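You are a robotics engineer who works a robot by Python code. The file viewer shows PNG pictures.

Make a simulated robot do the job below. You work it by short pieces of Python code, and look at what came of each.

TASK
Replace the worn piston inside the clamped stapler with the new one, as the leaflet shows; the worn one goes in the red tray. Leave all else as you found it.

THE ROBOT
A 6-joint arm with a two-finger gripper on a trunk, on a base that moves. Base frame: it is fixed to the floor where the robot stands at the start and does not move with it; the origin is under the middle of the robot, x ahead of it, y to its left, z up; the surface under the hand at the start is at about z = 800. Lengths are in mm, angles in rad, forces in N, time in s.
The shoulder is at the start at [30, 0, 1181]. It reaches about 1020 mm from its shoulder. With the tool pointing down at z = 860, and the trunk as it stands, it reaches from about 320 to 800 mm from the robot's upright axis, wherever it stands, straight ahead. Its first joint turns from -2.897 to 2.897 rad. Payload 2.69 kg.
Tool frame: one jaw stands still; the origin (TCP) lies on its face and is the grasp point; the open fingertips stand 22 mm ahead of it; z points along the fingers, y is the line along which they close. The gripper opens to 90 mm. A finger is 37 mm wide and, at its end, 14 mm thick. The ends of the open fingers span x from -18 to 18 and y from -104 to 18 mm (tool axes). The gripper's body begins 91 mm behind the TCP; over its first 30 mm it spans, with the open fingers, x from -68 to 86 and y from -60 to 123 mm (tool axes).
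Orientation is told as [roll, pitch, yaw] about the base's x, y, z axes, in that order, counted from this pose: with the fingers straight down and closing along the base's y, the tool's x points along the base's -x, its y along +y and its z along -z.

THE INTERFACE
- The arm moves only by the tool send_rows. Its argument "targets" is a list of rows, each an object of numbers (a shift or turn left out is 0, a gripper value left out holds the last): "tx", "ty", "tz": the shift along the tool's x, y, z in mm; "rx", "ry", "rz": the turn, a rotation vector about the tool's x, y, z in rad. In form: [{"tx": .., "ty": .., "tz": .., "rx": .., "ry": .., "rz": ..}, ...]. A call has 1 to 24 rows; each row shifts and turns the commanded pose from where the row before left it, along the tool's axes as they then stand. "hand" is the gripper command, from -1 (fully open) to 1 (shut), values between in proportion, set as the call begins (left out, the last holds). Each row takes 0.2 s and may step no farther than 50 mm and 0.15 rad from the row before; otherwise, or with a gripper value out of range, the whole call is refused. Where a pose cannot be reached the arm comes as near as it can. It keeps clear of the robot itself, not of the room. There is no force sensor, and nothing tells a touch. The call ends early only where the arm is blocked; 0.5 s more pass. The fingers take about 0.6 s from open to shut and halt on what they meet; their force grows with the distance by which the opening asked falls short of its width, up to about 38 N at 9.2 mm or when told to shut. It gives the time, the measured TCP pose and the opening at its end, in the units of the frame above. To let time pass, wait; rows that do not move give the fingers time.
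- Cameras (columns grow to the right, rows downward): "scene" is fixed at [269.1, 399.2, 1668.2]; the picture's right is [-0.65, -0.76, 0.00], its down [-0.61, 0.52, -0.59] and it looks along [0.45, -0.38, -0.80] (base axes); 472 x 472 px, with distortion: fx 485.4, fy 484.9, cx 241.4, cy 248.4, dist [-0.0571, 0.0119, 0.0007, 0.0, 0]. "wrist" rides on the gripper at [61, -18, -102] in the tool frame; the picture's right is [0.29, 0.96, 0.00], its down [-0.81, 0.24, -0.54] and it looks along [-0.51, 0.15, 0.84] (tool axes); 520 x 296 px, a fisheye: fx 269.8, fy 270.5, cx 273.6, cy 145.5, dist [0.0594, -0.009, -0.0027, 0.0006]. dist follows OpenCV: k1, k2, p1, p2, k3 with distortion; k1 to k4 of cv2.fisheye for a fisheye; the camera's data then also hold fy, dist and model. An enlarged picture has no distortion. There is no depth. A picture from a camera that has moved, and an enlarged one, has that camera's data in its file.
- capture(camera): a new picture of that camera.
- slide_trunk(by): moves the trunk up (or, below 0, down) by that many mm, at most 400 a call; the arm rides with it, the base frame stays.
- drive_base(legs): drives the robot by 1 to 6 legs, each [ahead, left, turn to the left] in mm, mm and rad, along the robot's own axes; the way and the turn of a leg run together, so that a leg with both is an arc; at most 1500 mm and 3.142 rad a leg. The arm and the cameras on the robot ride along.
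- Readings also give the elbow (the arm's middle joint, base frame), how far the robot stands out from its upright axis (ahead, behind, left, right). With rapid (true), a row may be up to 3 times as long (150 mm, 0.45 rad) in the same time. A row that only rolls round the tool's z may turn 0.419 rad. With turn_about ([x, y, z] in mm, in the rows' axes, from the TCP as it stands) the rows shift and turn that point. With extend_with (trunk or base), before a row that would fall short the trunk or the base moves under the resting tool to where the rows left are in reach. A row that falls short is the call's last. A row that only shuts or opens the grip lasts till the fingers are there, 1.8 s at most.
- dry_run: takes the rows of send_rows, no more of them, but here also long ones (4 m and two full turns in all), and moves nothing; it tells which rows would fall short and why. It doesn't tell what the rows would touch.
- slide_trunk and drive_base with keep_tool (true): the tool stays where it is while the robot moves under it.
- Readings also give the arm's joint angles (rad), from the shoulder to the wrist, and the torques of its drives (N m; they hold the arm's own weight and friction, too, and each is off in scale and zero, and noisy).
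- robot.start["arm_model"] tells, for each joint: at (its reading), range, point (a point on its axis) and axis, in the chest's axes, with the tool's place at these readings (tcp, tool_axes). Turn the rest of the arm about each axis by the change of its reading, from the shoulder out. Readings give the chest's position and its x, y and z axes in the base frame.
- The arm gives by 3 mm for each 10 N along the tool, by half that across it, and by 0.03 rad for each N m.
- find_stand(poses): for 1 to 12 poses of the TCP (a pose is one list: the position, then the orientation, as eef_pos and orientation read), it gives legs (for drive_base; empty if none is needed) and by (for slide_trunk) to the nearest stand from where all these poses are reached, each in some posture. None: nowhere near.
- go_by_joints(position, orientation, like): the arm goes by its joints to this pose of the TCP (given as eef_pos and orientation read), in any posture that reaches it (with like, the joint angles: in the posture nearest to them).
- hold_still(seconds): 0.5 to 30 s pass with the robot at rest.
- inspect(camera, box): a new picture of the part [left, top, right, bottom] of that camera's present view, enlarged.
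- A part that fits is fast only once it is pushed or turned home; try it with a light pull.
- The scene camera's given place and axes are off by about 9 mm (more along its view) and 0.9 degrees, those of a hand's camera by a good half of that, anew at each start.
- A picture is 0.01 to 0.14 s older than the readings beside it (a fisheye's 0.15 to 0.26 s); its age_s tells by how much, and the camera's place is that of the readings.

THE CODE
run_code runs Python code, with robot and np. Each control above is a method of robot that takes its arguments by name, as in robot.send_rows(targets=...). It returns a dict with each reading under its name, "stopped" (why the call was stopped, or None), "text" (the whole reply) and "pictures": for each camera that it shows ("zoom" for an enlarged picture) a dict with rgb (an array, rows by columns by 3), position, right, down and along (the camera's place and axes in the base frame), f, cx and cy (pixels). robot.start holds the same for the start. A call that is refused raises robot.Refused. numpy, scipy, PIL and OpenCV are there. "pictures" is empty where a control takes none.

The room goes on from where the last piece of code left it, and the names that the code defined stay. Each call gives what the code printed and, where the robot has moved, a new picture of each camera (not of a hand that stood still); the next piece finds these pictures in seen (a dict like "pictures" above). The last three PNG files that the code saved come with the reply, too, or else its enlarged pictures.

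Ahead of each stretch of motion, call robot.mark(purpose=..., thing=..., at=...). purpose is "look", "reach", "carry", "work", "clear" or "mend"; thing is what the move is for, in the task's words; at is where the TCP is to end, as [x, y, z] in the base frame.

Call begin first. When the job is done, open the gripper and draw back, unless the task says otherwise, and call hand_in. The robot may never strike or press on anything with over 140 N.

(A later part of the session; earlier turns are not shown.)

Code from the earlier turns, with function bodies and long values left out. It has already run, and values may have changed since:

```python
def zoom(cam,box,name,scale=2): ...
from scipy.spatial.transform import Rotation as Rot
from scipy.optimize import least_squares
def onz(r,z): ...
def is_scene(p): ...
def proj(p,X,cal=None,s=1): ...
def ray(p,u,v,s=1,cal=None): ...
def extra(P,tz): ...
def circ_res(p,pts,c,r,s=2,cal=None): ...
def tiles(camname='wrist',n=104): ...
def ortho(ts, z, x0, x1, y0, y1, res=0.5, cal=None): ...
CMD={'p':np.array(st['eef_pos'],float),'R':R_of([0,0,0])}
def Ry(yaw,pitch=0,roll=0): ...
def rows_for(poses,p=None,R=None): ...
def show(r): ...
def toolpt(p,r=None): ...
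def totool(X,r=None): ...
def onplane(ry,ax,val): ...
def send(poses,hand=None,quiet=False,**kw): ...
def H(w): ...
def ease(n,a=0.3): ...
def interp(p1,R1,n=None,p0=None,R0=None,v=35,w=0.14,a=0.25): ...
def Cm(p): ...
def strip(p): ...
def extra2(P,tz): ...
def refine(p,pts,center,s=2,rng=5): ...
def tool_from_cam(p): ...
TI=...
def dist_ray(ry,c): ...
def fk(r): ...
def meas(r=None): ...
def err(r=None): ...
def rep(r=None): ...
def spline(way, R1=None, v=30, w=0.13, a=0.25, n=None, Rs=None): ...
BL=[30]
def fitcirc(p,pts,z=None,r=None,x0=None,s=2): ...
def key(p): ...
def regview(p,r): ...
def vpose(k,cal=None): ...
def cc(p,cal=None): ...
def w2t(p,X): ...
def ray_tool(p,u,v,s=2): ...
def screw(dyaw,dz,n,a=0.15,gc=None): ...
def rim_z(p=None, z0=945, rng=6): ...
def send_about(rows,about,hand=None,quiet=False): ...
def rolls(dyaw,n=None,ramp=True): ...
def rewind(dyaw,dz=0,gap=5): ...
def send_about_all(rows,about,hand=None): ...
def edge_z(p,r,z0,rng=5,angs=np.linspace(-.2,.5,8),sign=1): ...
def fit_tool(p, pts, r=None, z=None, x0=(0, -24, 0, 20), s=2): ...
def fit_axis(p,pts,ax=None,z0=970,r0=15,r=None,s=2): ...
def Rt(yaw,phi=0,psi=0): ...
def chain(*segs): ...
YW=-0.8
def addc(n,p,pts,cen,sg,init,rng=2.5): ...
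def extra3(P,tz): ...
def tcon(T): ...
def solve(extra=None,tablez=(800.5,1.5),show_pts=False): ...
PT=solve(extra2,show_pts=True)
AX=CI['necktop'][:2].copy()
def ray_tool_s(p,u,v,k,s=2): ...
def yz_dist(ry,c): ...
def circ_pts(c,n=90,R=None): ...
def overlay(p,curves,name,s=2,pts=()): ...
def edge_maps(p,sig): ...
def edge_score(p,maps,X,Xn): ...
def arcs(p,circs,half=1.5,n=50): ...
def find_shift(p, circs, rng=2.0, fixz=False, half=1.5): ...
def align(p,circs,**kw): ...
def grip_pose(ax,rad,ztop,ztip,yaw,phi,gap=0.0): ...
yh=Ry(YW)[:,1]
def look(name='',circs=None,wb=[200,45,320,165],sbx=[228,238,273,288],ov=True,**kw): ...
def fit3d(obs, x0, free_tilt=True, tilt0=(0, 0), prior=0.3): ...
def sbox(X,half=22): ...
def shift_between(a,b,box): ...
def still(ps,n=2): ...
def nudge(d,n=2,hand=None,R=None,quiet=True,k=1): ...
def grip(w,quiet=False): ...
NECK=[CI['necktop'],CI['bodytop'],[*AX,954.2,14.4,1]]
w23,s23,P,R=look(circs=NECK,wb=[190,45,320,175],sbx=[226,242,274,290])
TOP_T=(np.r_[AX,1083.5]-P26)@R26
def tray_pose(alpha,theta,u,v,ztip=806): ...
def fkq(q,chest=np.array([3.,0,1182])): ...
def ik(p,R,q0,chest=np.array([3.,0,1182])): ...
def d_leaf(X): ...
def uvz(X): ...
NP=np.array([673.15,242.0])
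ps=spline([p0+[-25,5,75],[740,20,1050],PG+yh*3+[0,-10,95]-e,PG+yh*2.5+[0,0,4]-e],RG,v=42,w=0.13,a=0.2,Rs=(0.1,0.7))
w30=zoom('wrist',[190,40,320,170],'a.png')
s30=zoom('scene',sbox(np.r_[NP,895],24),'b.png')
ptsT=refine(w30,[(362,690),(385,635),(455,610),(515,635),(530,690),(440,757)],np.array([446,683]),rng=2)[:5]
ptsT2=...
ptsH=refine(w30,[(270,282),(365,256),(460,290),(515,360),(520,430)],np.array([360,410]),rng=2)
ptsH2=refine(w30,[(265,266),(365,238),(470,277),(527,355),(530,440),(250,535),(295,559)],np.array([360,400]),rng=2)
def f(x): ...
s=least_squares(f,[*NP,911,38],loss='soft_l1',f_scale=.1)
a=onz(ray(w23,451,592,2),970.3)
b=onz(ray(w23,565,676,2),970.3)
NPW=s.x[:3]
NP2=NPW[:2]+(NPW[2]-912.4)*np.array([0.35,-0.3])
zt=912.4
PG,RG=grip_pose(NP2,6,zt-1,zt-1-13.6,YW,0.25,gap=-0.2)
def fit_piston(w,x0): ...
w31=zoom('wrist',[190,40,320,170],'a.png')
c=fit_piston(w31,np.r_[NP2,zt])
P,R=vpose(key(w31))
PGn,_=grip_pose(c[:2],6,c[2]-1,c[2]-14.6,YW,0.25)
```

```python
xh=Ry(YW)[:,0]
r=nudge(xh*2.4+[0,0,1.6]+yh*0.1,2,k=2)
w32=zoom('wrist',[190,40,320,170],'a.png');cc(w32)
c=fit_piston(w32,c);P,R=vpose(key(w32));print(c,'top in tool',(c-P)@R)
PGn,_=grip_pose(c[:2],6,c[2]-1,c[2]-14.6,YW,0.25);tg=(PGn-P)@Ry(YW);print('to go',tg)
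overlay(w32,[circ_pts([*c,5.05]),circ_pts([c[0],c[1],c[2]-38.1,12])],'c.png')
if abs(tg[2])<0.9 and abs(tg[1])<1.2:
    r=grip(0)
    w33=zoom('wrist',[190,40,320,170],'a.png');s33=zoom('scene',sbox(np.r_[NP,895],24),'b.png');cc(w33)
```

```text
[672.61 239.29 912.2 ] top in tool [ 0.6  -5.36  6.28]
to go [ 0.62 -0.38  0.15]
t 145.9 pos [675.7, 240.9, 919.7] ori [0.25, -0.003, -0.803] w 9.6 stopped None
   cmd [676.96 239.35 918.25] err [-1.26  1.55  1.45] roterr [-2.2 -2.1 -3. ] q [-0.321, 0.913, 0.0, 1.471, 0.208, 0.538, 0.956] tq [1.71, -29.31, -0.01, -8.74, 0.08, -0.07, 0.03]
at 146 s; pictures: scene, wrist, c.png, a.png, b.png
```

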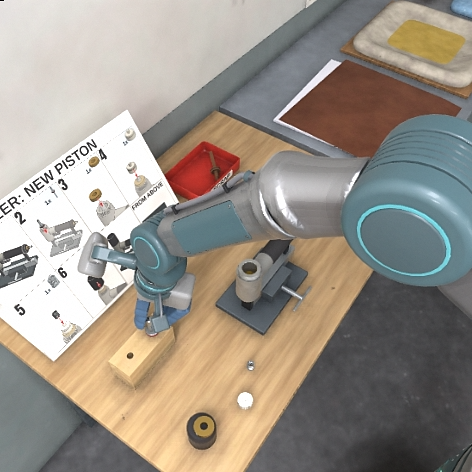

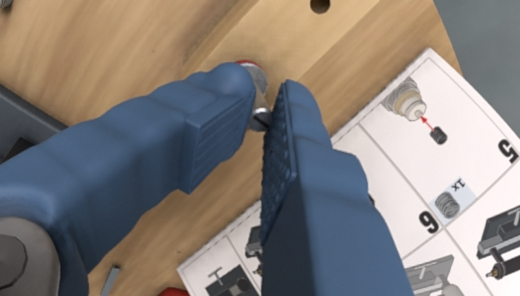

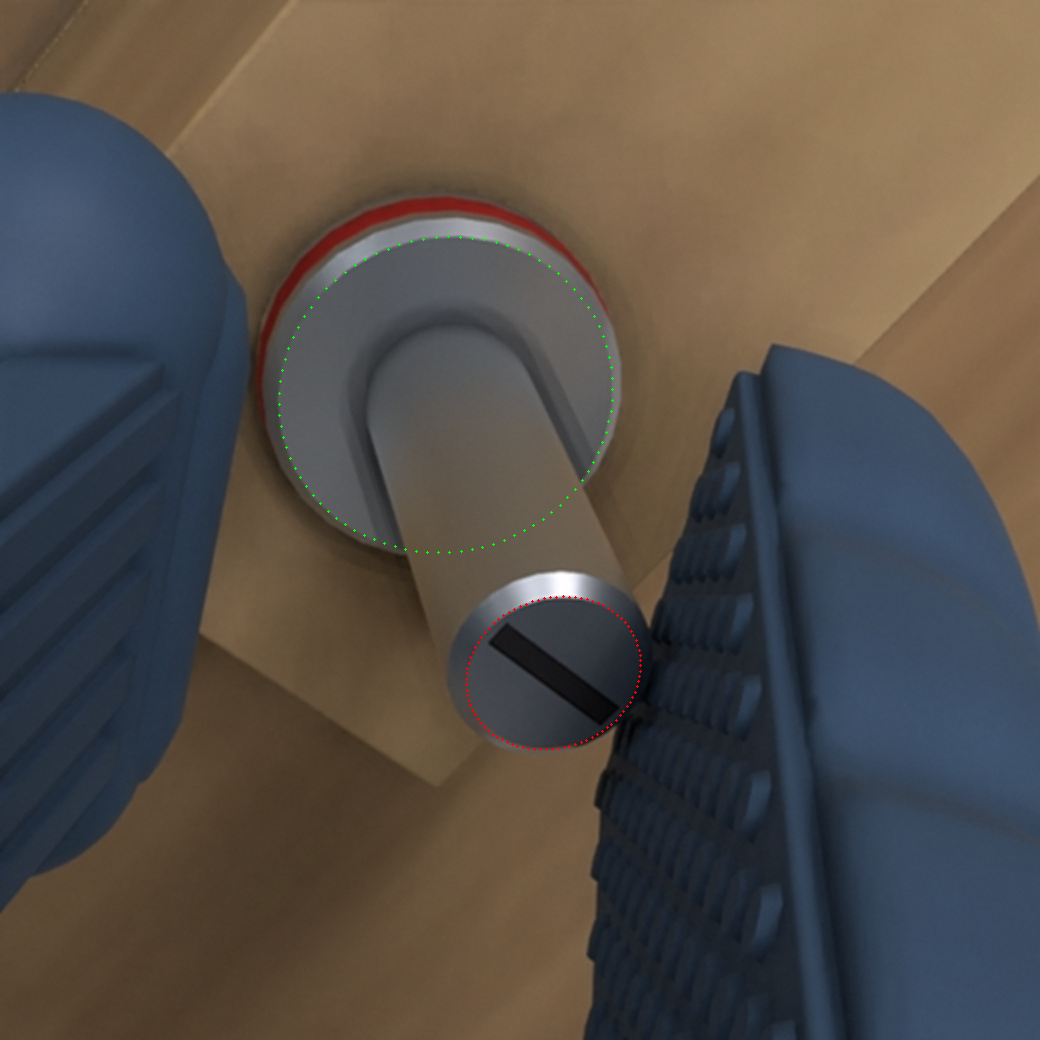

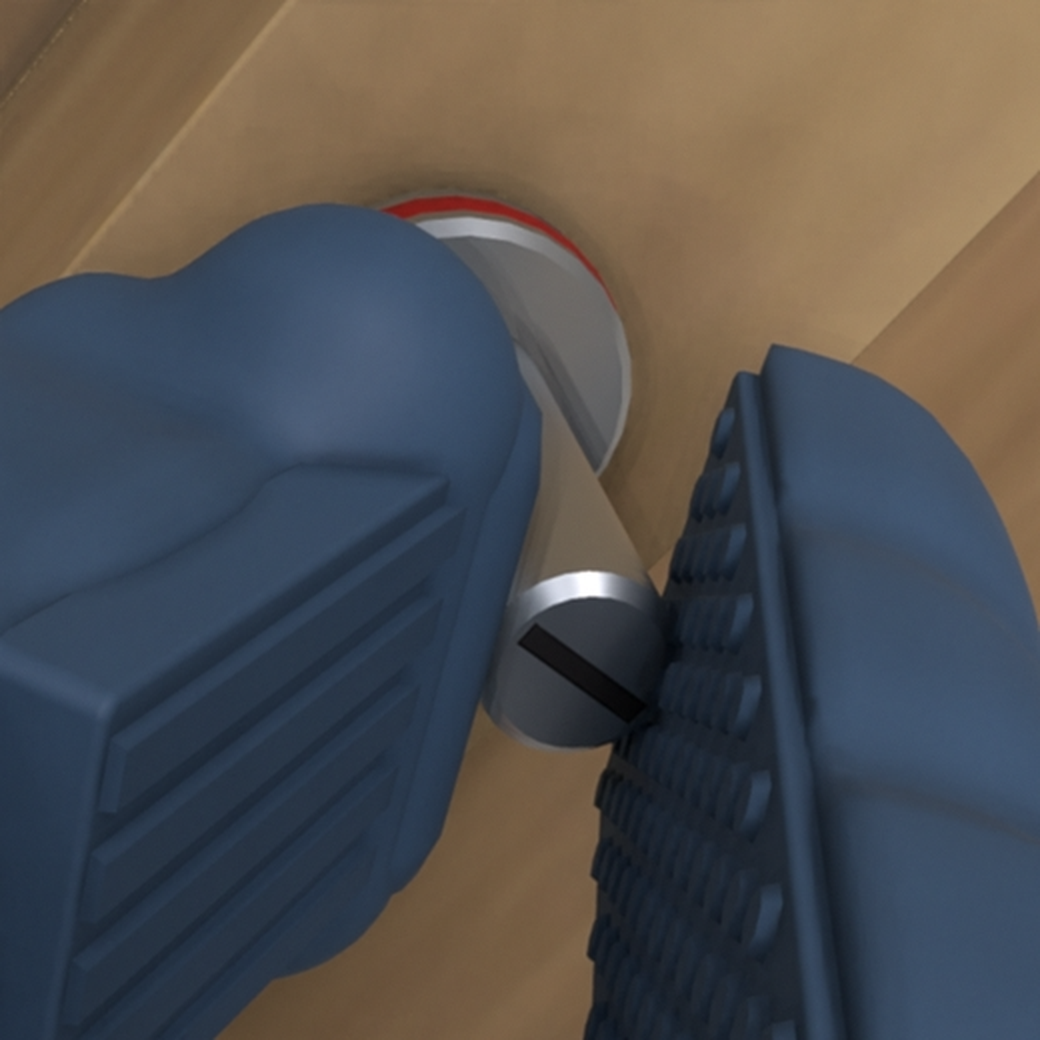

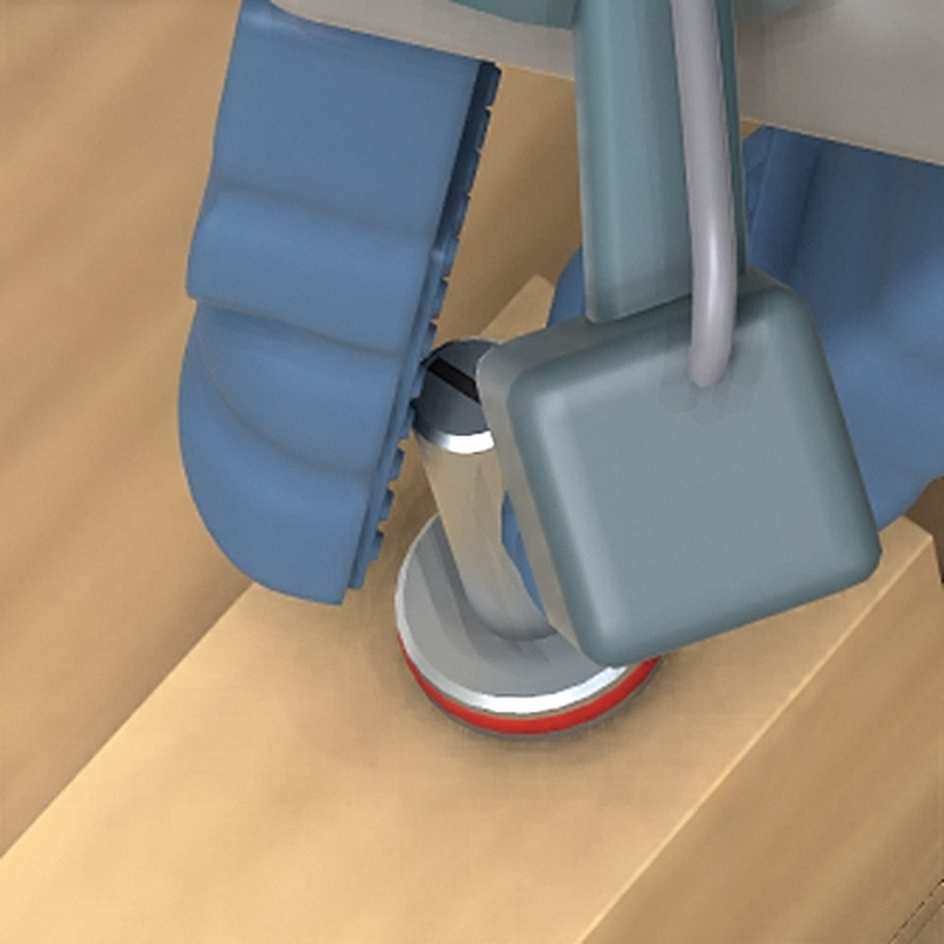

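```python
NTOP=np.array([0.6,-3.8,6.3]);NTIP=NTOP+105*np.array([0,-np.sin(.275),np.cos(.275)])
R1=Rt(YW,0.275);e=np.array([-2.3,1.2,0.6])
PA=np.r_[AX,972]-R1@NTIP;print(PA)
robot.mark(purpose='carry',thing='new piston',at=[626,53,978])
p0=CMD['p'].copy();R0_=CMD['R'];BL[0]=45
ps=chain(lambda:[(p0+[0,0,z]+yh*min(0.8,z/30),R0_) for z in(2,8,19,35,54,76)],
  lambda:spline([p0+[0,0,165],PA+[6,22,22]-e,PA-e],R1,v=34,a=0.2))
print([(p+R@NTIP).round(0).tolist() for p,R in ps])
r=send(still(ps,2));rep()
w34=zoom('wrist',[190,10,310,130],'a.png');s34=zoom('scene',[214,208,290,288],'b.png');s34b=zoom('scene',[230,240,272,286],'c.png')
P,R=align(w34,NECK)
```

```text
[ 625.27   51.38 1084.1 ]
[[673.0, 237.0, 808.0], [673.0, 237.0, 814.0], [674.0, 237.0, 825.0], [674.0, 237.0, 841.0], [674.0, 237.0, 860.0], [674.0, 237.0, 882.0], [674.0, 237.0, 889.0], [674.0, 237.0, 911.0], [673.0, 235.0, 942.0], [669.0, 219.0, 968.0], [662.0, 191.0, 977.0], [654.0, 160.0, 981.0], [647.0, 130.0, 985.0], [639.0, 100.0, 989.0], [631.0, 70.0, 989.0], [627.0, 54.0, 976.0], [626.0, 49.0, 971.0]]
t 150.4 pos [625.3, 50.5, 1084.1] ori [0.269, 0.001, -0.804] w 9.2 stopped None
   cmd [ 627.57   50.18 1083.5 ] err [-2.27  0.32  0.6 ] roterr [-3.5  5.  -4. ] q [-0.014, 0.499, 0.0, 1.747, 0.284, 0.714, 0.618] tq [1.08, -22.49, -0.19, -10.49, 0.08, -0.27, 0.09]
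   meas [ 625.29   51.45 1084.33] err [-2.28  1.27  0.84] rot mrad [-3.87  5.56 -4.46]  axis in tool [ 0.55 -1.94 -0.53]
   aligned by [-0.56  0.27 -1.16]
at 150 s; pictures: scene, wrist, a.png, b.png, c.png
```

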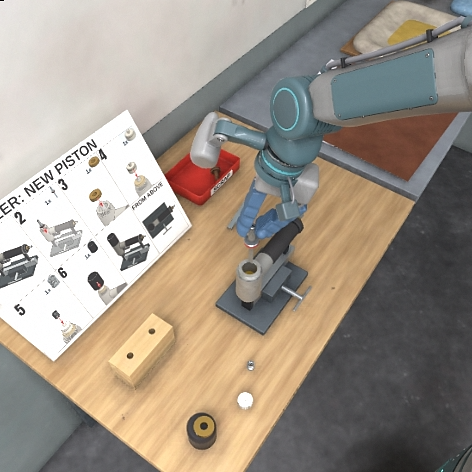

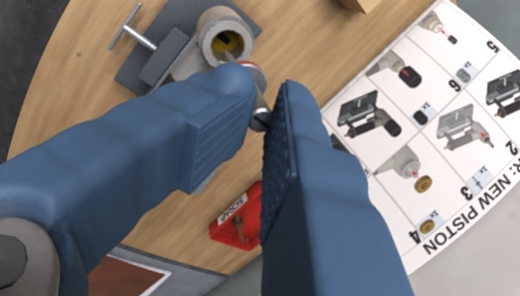

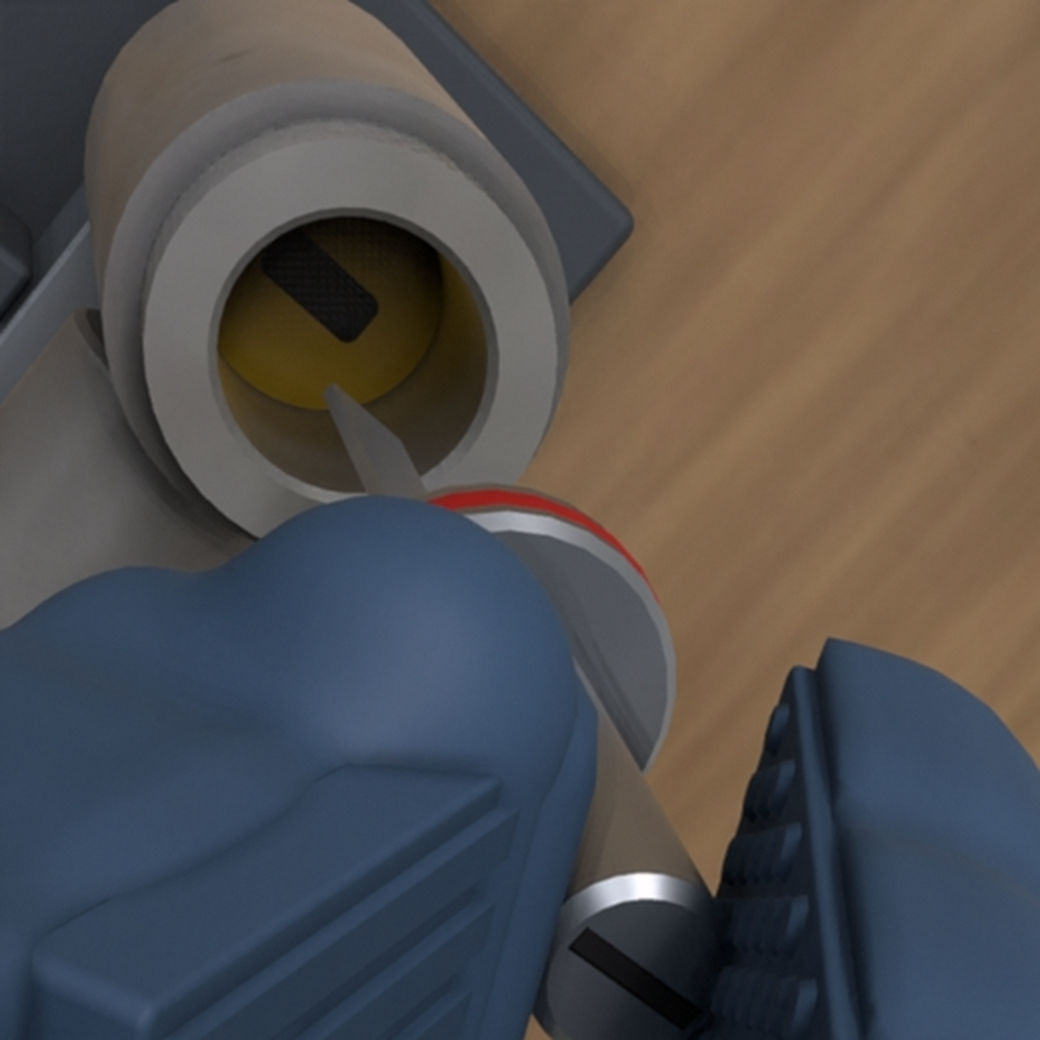

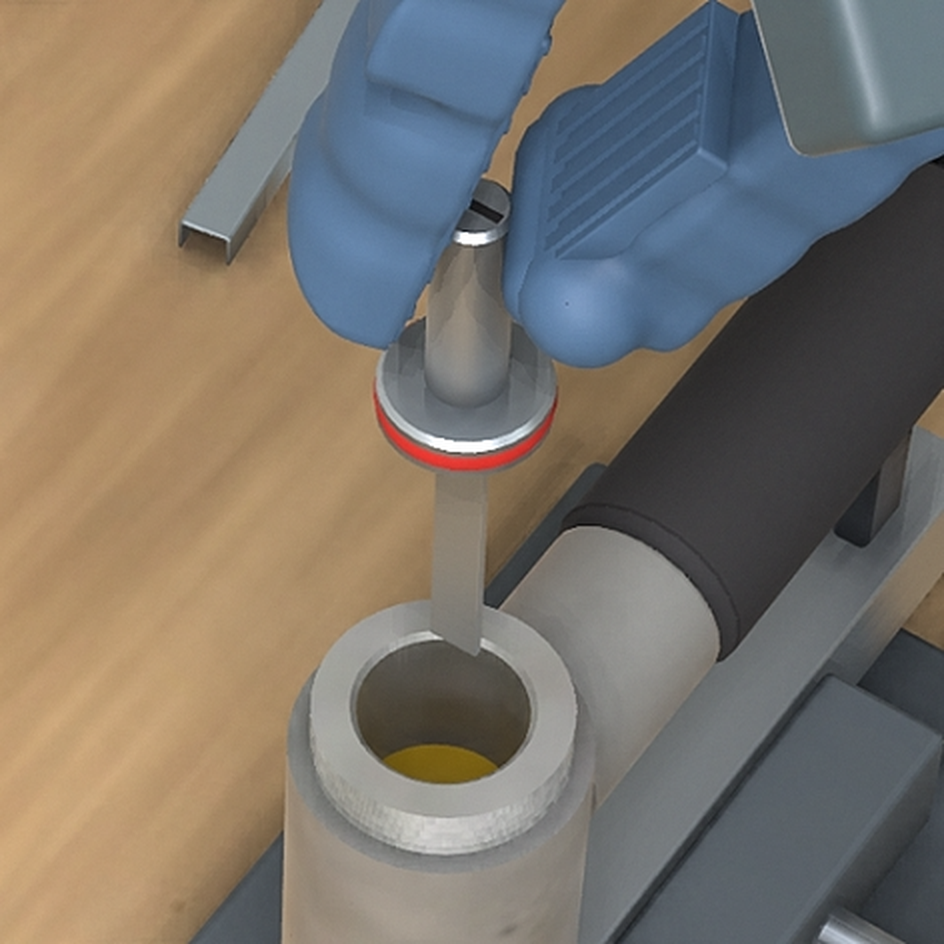

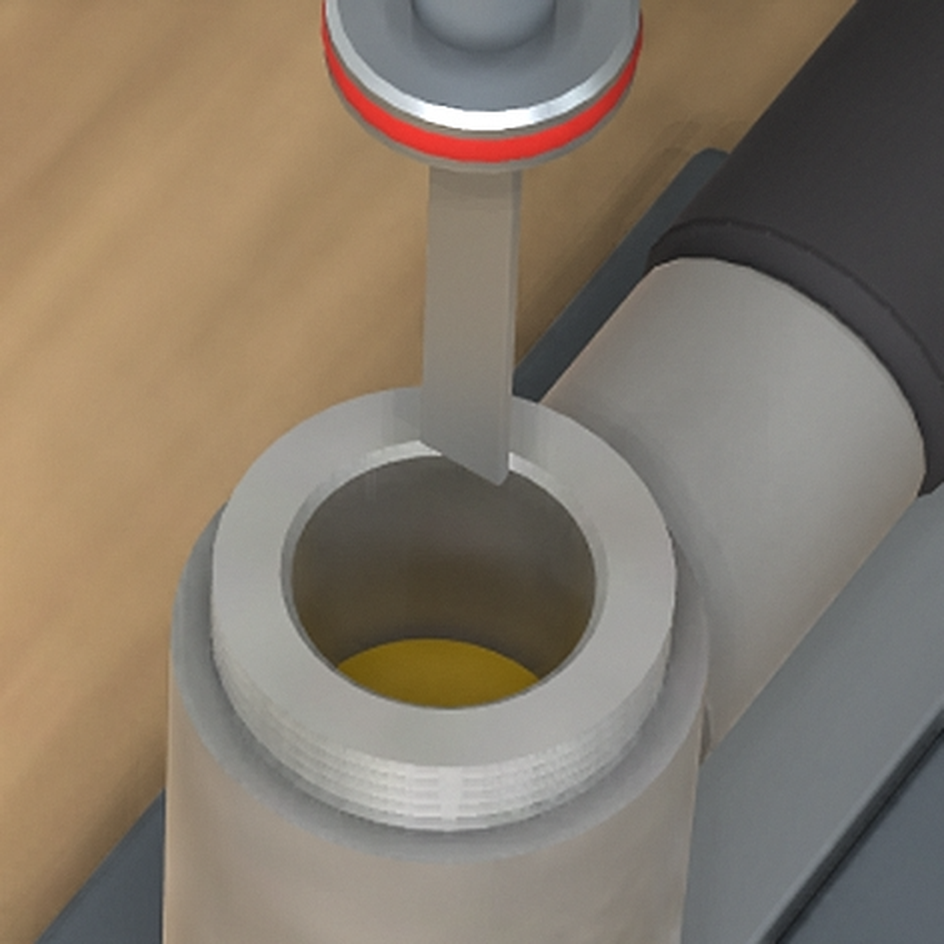

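```python
print('slip check',ray_tool(w33,518,643)[1]*100,ray_tool(w34,570,947)[1]*100)
def piston_fit(ptobs,circobs,x0,verbose=True):
    # piston frame: origin top centre, z up, x along the blade's width
    def pose(x): return x[:3],Rot.from_rotvec([x[3],x[4],0]).as_matrix()@Rot.from_rotvec([0,0,x[5]]).as_matrix()
    def f(x):
        c,Q=pose(x);out=[]
        for p,uv,q in ptobs:
            q=np.array(q,float)
            if q[2]<-100:q[2]=-x[6]
            o,d=ray(p,*uv,2);X=c+Q@q;out+=list(np.cross(X-o,d)/(0.15 if is_scene(p) else 0.12))
        for p,pts,rad,off in circobs:
            cen=c+Q[:,2]*off;n=Q[:,2]
            for u,v in pts:
                o,d=ray(p,u,v,2);X=o+d*((cen-o)@n)/(d@n);out.append((np.linalg.norm(X-cen)-rad)/(0.2 if is_scene(p) else 0.12))
        out.append((x[6]-105)/0.5);return np.array(out)
    s=least_squares(f,np.r_[x0,0,0,.27,105],loss='soft_l1');c,Q=pose(s.x)
    if verbose: print('top',c,'tilt',s.x[3:5]*1000,'yaw',np.degrees(s.x[5]),'len',s.x[6],'tip',c-Q[:,2]*s.x[6],'head',c-Q[:,2]*44,'maxres',np.abs(s.fun).max())
    return c,Q,s.x[6]
pt=[(w34,(331,384),(-4,1,-105)),(w34,(401,440),(4,1,-105)),(s34b,(499,486),(-4,1,-105)),(s34b,(422,441),(4,1,-105)),
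    (w34,(570,947),(-4.5,-.7,0)),(w34,(587,928),(-4.5,.7,0)),(s34,(497,224),(-4.5,.7,0)),(s34,(503,215),(-4.5,-.7,0))]
co=[(w34,refine(w34,[(510,531),(570,545),(630,595),(663,660),(660,725)],np.array([510,690]),rng=2),12,-38.1),
    (w34,refine(w34,[(490,512),(560,519),(630,570),(673,660),(665,735)],np.array([510,680]),rng=2),13,-39.1),
    (w34,refine(w34,[(575,920),(635,899),(690,912)],np.array([635,980]),rng=2),5.05,0),
    (w34,refine(w34,[(570,899),(635,874),(695,890)],np.array([635,970]),rng=2),6,-1),
    (s34b,refine(s34b,[(345,35),(400,95),(485,113),(570,93),(625,35)],np.array([483,-20]),rng=2),12,-38.1),
    (s34b,refine(s34b,[(340,60),(400,112),(485,131),(570,110),(628,55)],np.array([483,-10]),rng=2),13,-39.1)]
c,Q,Lp=piston_fit(pt,co,P+R@NTOP)
print('tool',(c-P)@R,(c-Q[:,2]*Lp-P)@R,P,P-CMD['p'])
sl=[onz(ray(w34,*uv,2),924.5) for uv in [(260,265),(348,345),(381,305)]];print(np.array(sl),(sl[0]+sl[2])/2)
```

```text
slip check [-44.81   6.69  89.15] [-44.79   6.89  89.14]
top [ 623.33   50.93 1074.93] tilt [-21.08   1.81] yaw 16.69004950104135 len 104.10834421691318 tip [623.15  48.74 970.85] head [ 623.26   50.   1030.94] maxres 2.4869083614734055
tool [ 0.59 -3.48  7.52] [ -0.98 -32.68 107.43] [ 624.72   51.44 1083.1 ] [-2.84  1.26 -0.39]
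[[618.18  45.98 924.5 ]
 [630.35  49.22 924.5 ]
 [628.76  54.8  924.5 ]] [623.47  50.39 924.5 ]
at 150 s; pictures: none, as the robot has not moved
```

```python
NTOP=(c-P)@R;NQ=R.T@Q;NTIP=NTOP-NQ[:,2]*104.6
Qd=Rot.from_rotvec([0,0,np.radians(15.5)]).as_matrix();Rd=Qd@NQ.T
def cmd_for(Pd,Rd,P,R):
    # commanded pose that should give the true pose (Pd,Rd), from the present errors
    E=R@CMD['R'].T;return Pd-(P-CMD['p']),E.T@Rd
Pd=np.r_[AX,929+104.6]-Rd@NTOP
pc,Rc=cmd_for(Pd,Rd,P,R);print(pc,CMD['p'])
ps=interp(pc+[0,0,25],Rc,n=3,a=0.4)+[(pc+[0,0,z],Rc) for z in (14,5,0)]
robot.mark(purpose='carry',thing='new piston',at=[625,51,978])
r=send(still(ps,2));rep()
w35=zoom('wrist',[195,20,305,130],'a.png');s35=zoom('scene',[224,226,282,288],'b.png')
P,R=align(w35,NECK);print(P,P-CMD['p'],'tip',P+R@NTIP,'top',P+R@NTOP)
def piston_curves(P,R):
    Q=R@NQ;c=P+R@NTOP
    bl=np.array([[x,y,z] for x in(-4,4) for y in(-1,1) for z in np.linspace(-104.6,-50,12)])@Q.T+c
    return [circ_pts([*c,5.05],40,Q),circ_pts([*(c-Q[:,2]*38.1),12],60,Q),bl]
overlay(w35,piston_curves(P,R),'a.png');overlay(s35,piston_curves(P,R),'b.png')
```

```text
[ 627.68   49.5  1042.17] [ 627.57   50.18 1083.5 ]
t 152.1 pos [624.7, 51.6, 1043.3] ori [0.285, 0.015, -0.821] w 9.2 stopped None
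   cmd [ 627.68   49.5  1042.17] err [-2.98  2.1   1.13] roterr [-3.4  5.  -0.4] q [-0.005, 0.553, 0.0, 1.785, 0.351, 0.625, 0.562] tq [1.14, -23.13, 0.06, -9.81, 0.25, -0.26, 0.0]
   meas [ 624.22   51.55 1043.93] err [-3.46  2.04  1.76] rot mrad [-3.91  4.77 -2.97]  axis in tool [-0.28 -1.25 -0.37]
   aligned by [ 0.77  0.52 -0.4 ]
[ 625.13   52.09 1043.36] [-2.55  2.58  1.18] tip [623.82  51.77 930.57] top [ 623.76   51.77 1035.17]
at 152 s; pictures: scene, wrist, a.png, b.png
```

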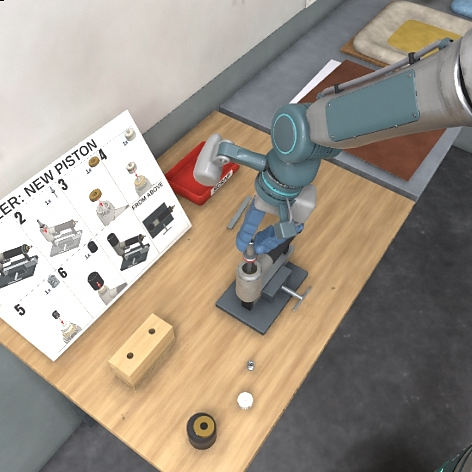

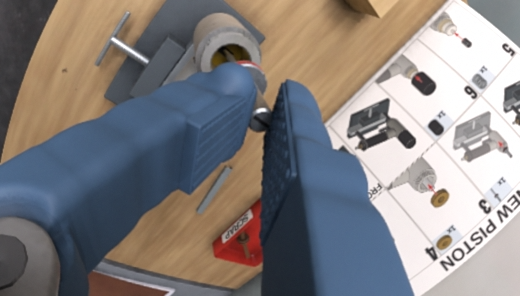

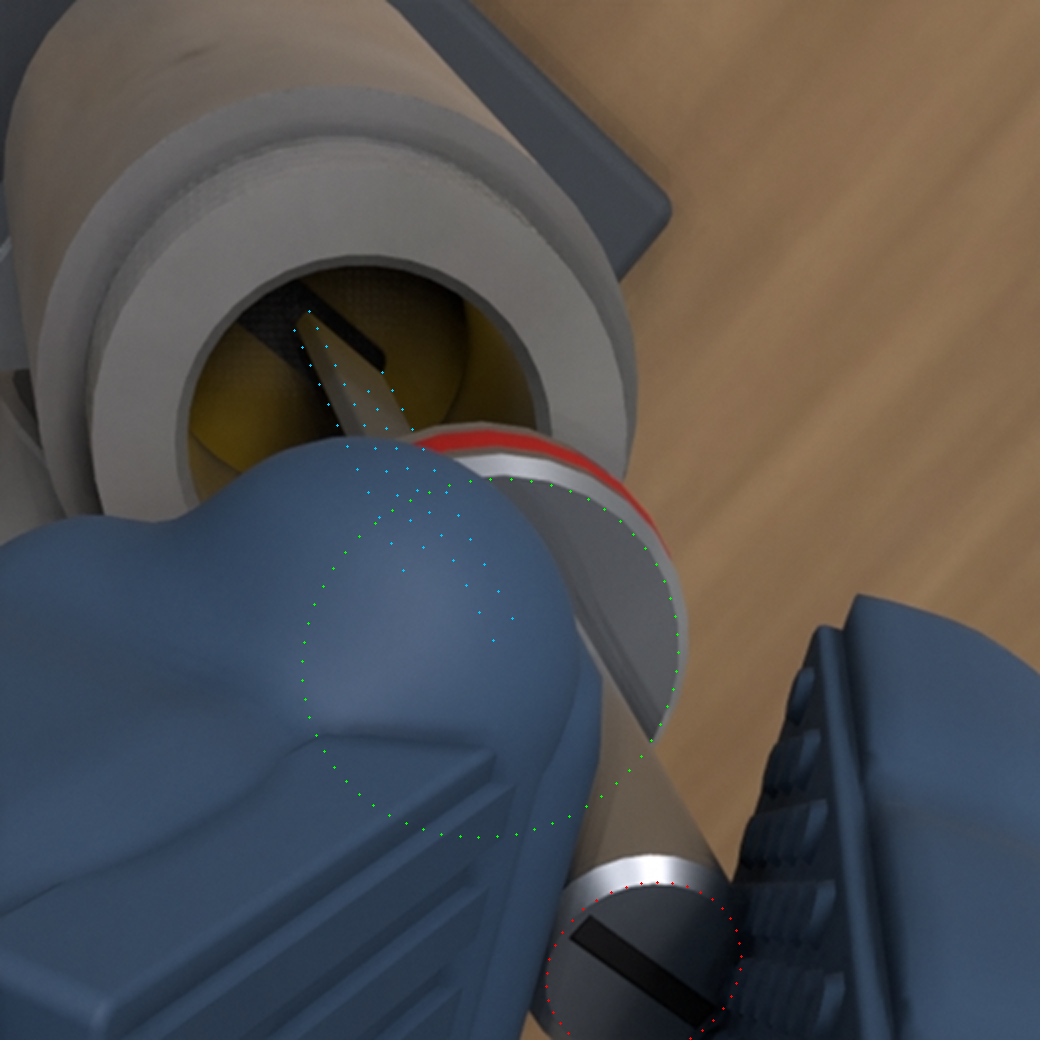

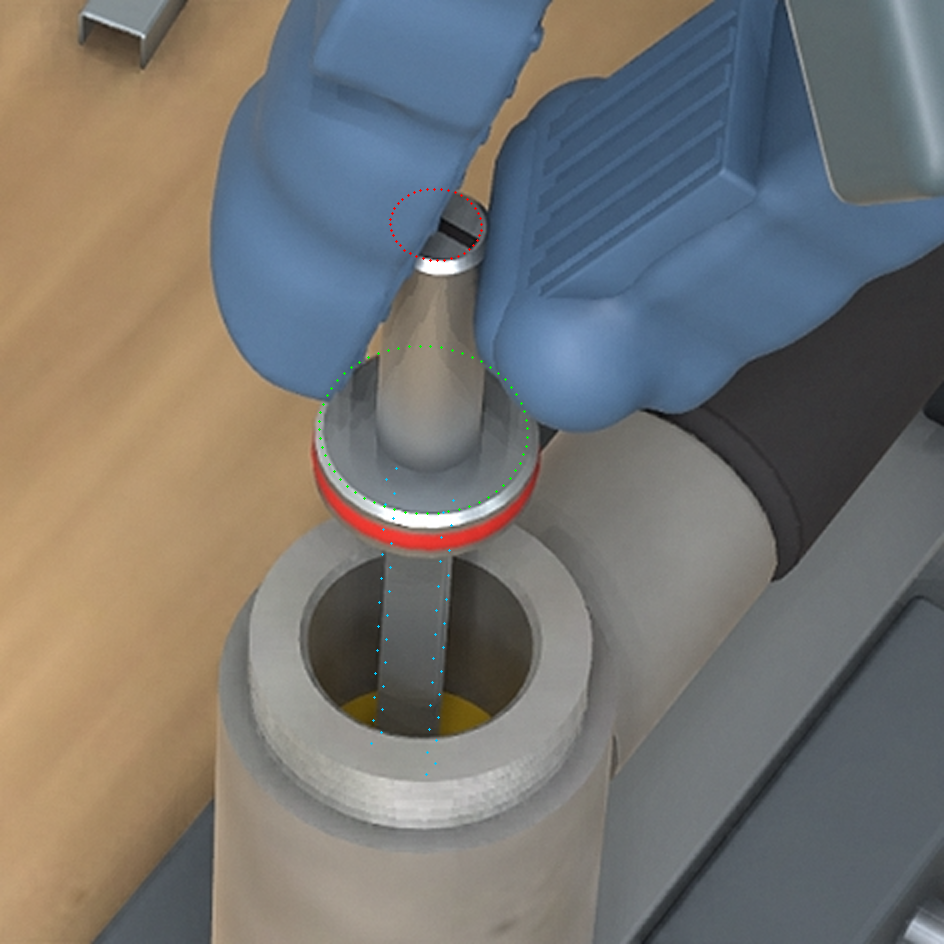

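```python
p0=CMD['p']+[-0.25,-1.15,0];Rc=CMD['R']
r=send(still([(p0-[0,0,z],Rc) for z in (2,5,8.5,13,19,26,31,34)],2));rep()
w36=zoom('wrist',[195,20,315,140],'a.png');s36=zoom('scene',[224,232,280,288],'b.png')
P,R=align(w36,NECK[:2]+[[*AX,954.2,14.4]]);print(P,P-CMD['p'],'tip',P+R@NTIP,'top',P+R@NTOP)
overlay(w36,piston_curves(P,R)[:2]+[circ_pts(c[:4],60) for c in NECK],'a.png');overlay(s36,piston_curves(P,R)[:2],'b.png')
```

```text
t 154.2 pos [624.7, 50.5, 1008.8] ori [0.293, 0.015, -0.83] w 9.2 stopped None
   cmd [ 627.43   48.35 1008.17] err [-2.73  2.15  0.63] roterr [ 2.1 -0.9 -9.5] q [-0.002, 0.607, 0.0, 1.805, 0.403, 0.553, 0.508] tq [1.26, -24.37, -0.12, -9.27, 0.11, -0.15, 0.08]
   meas [ 624.59   50.97 1009.75] err [-2.84  2.62  1.57] rot mrad [  2.44  -0.06 -11.14]  axis in tool [ 0.38 -1.14 -0.34]
   aligned by [ 0.49 -0.48 -0.65]
[ 625.11   50.36 1008.82] [-2.33  2.01  0.65] tip [624.37  50.74 896.03] top [ 623.77   50.1  1000.63]
at 154 s; pictures: scene, wrist, a.png, b.png
```

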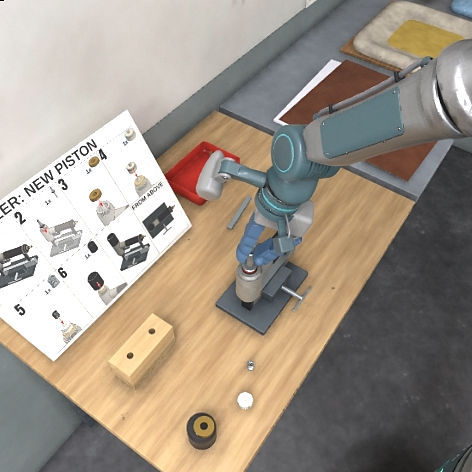

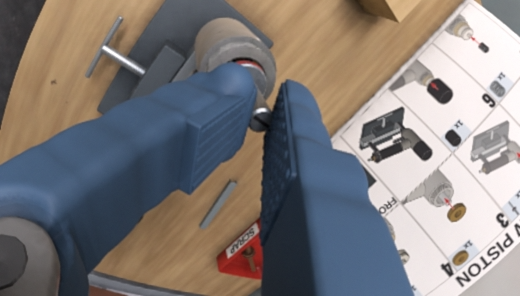

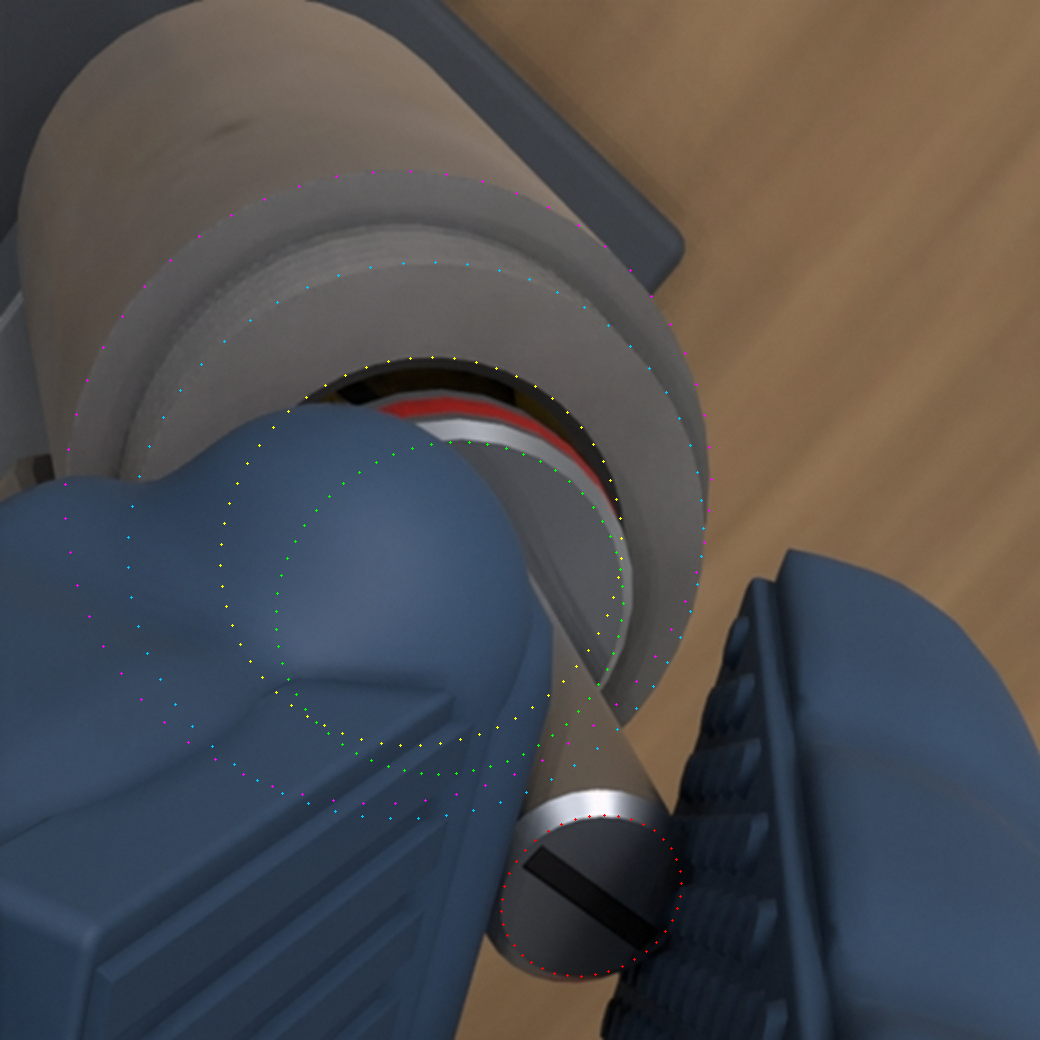

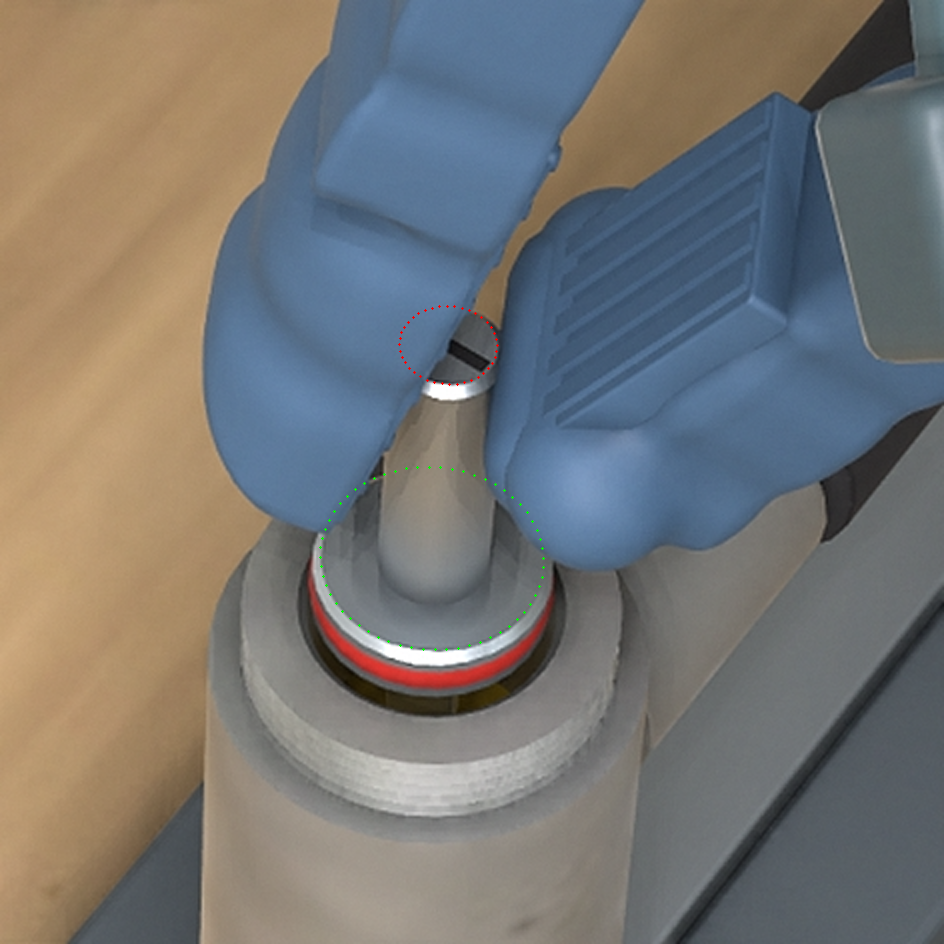

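```python
robot.mark(purpose='work',thing='new piston',at=[625,50,978])
p0=CMD['p']+[-0.4,0.15,0];Rc=CMD['R']
r=send(still([(p0-[0,0,z],Rc) for z in (2,4.5,8,13,19,24,27.5,30,32,33.5)],2));rep()
def stem_top(s,z0=970.3):
    return find_shift(s,[[*AX,z0,5.05,1],[*AX,z0-1,6.0]],rng=1.5,fixz=True)
w37=zoom('wrist',[195,40,325,170],'a.png');s37=zoom('scene',[226,242,274,290],'b.png')
P,R=align(w37,NECK[:2]+[[*AX,954.2,14.4]]);print(P,P-CMD['p'],'tip',P+R@NTIP,'top',P+R@NTOP)
overlay(w37,piston_curves(P,R)[:1]+[circ_pts(c[:4],60) for c in NECK]+[circ_pts([*AX,970.3,5.05],40)],'a.png');overlay(s37,[circ_pts([*AX,970.3,5.05],40)],'b.png',pts=[P+R@TI['tipN'],P+R@TI['padN']])
```

```text
t 156.7 pos [625.7, 50.2, 977.9] ori [0.295, 0.015, -0.83] w 8.5 stopped None
   cmd [627.03  48.5  974.67] err [-1.33  1.7   3.23] roterr [ 3.4 -2.3 -9.5] q [-0.002, 0.66, 0.0, 1.813, 0.449, 0.497, 0.456] tq [1.97, -21.2, -0.14, -7.2, -0.16, 0.08, 0.05]
   meas [626.32  49.82 978.78] err [-0.71  1.32  4.11] rot mrad [  3.46  -1.57 -11.13]  axis in tool [ 2.4  -1.63 -0.45]
   aligned by [-1.07  0.82 -0.19]
[625.07  50.74 978.34] [-1.96  2.24  3.66] tip [624.5   51.25 865.55] top [623.74  50.5  970.14]
at 157 s; pictures: scene, wrist, a.png, b.png
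```

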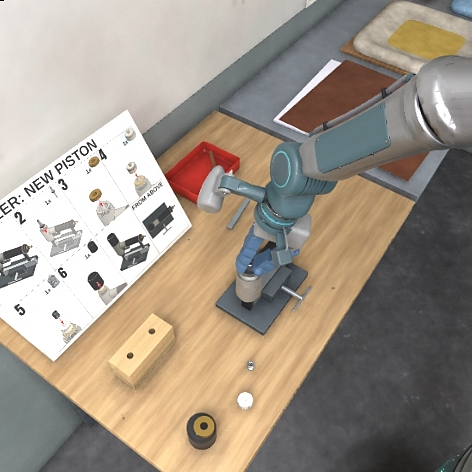

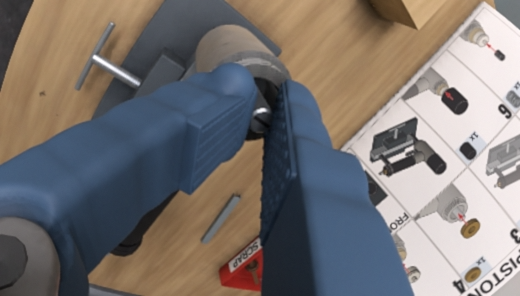

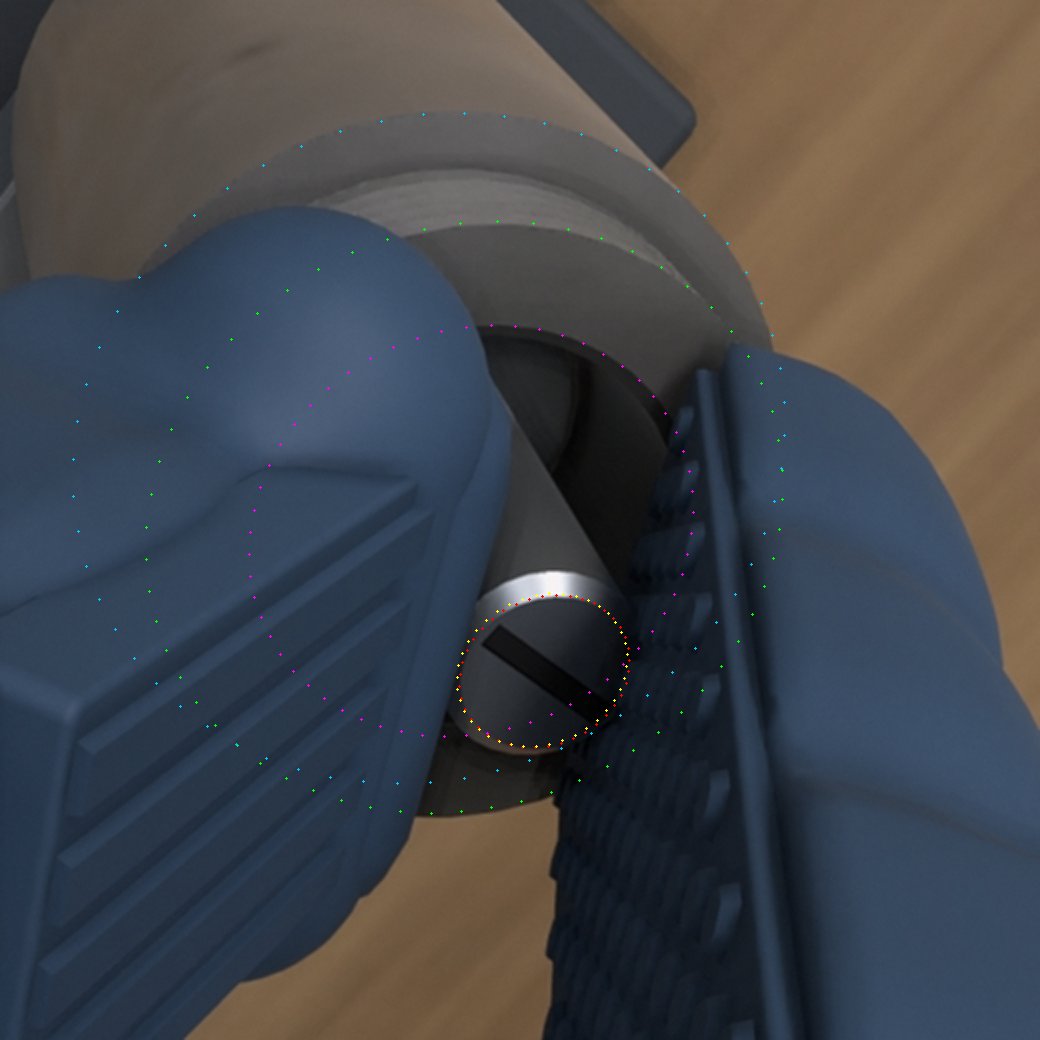

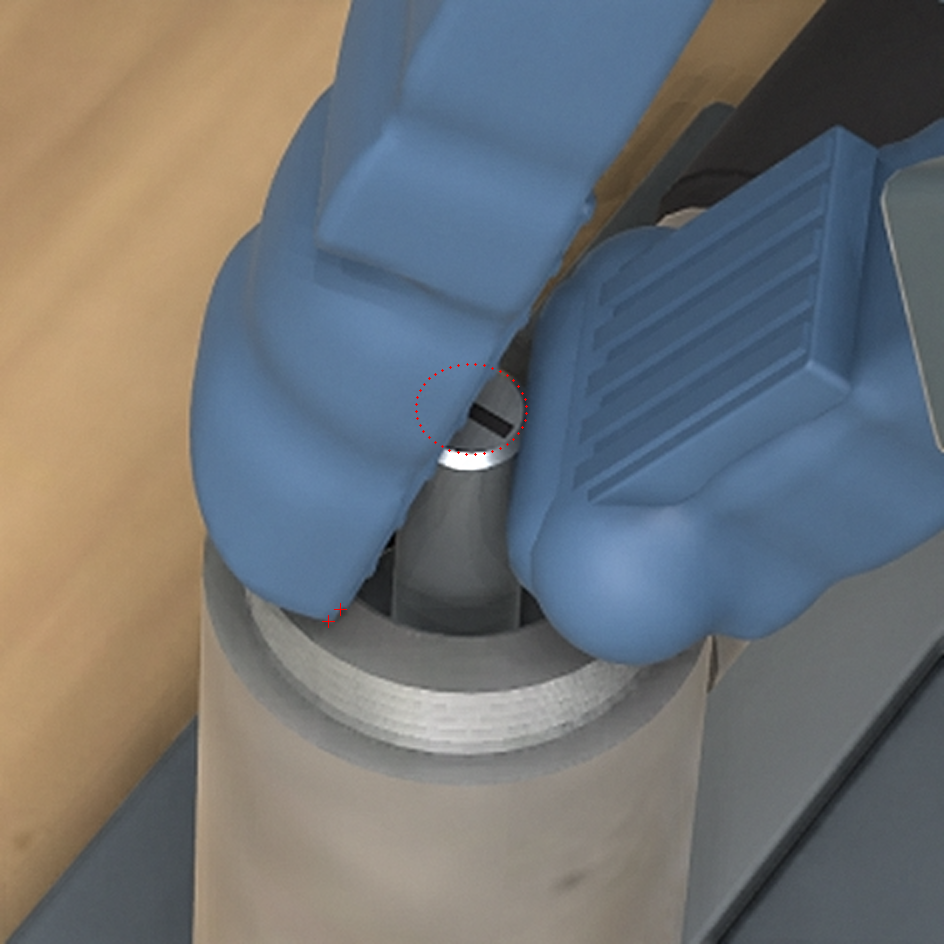

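```python
r=nudge([0,0,4.8],3,k=2);rep()
w38=zoom('wrist',[195,40,325,170],'a.png');s38=zoom('scene',[226,242,274,290],'b.png')
P,R=align(w38,NECK[:2]+[[*AX,954.2,14.4]]);print(P,P-CMD['p'],'top',P+R@NTOP)
print('stem shift px',shift_between(s37,s38,(236,200,260,240)),'finger',shift_between(s37,s38,(110,260,170,315)))
overlay(s38,[circ_pts([*AX,970.3,5.05],40)],'b.png')
```

```text
meas [624.24  51.51 980.75] err [-2.79  3.01  1.27] rot mrad [  3.62  -0.77 -10.26]  axis in tool [-0.25 -1.24 -0.38]
   aligned by [-0.36 -0.81  0.01]
[623.93  50.64 980.82] [-3.1   2.14  1.35] top [622.59  50.4  972.63]
stem shift px (array([ 3.74, -2.87]), np.float32(0.9901288)) finger (array([-1.08, -3.66]), np.float32(0.8775493))
at 158 s; pictures: scene, wrist, a.png, b.png
```

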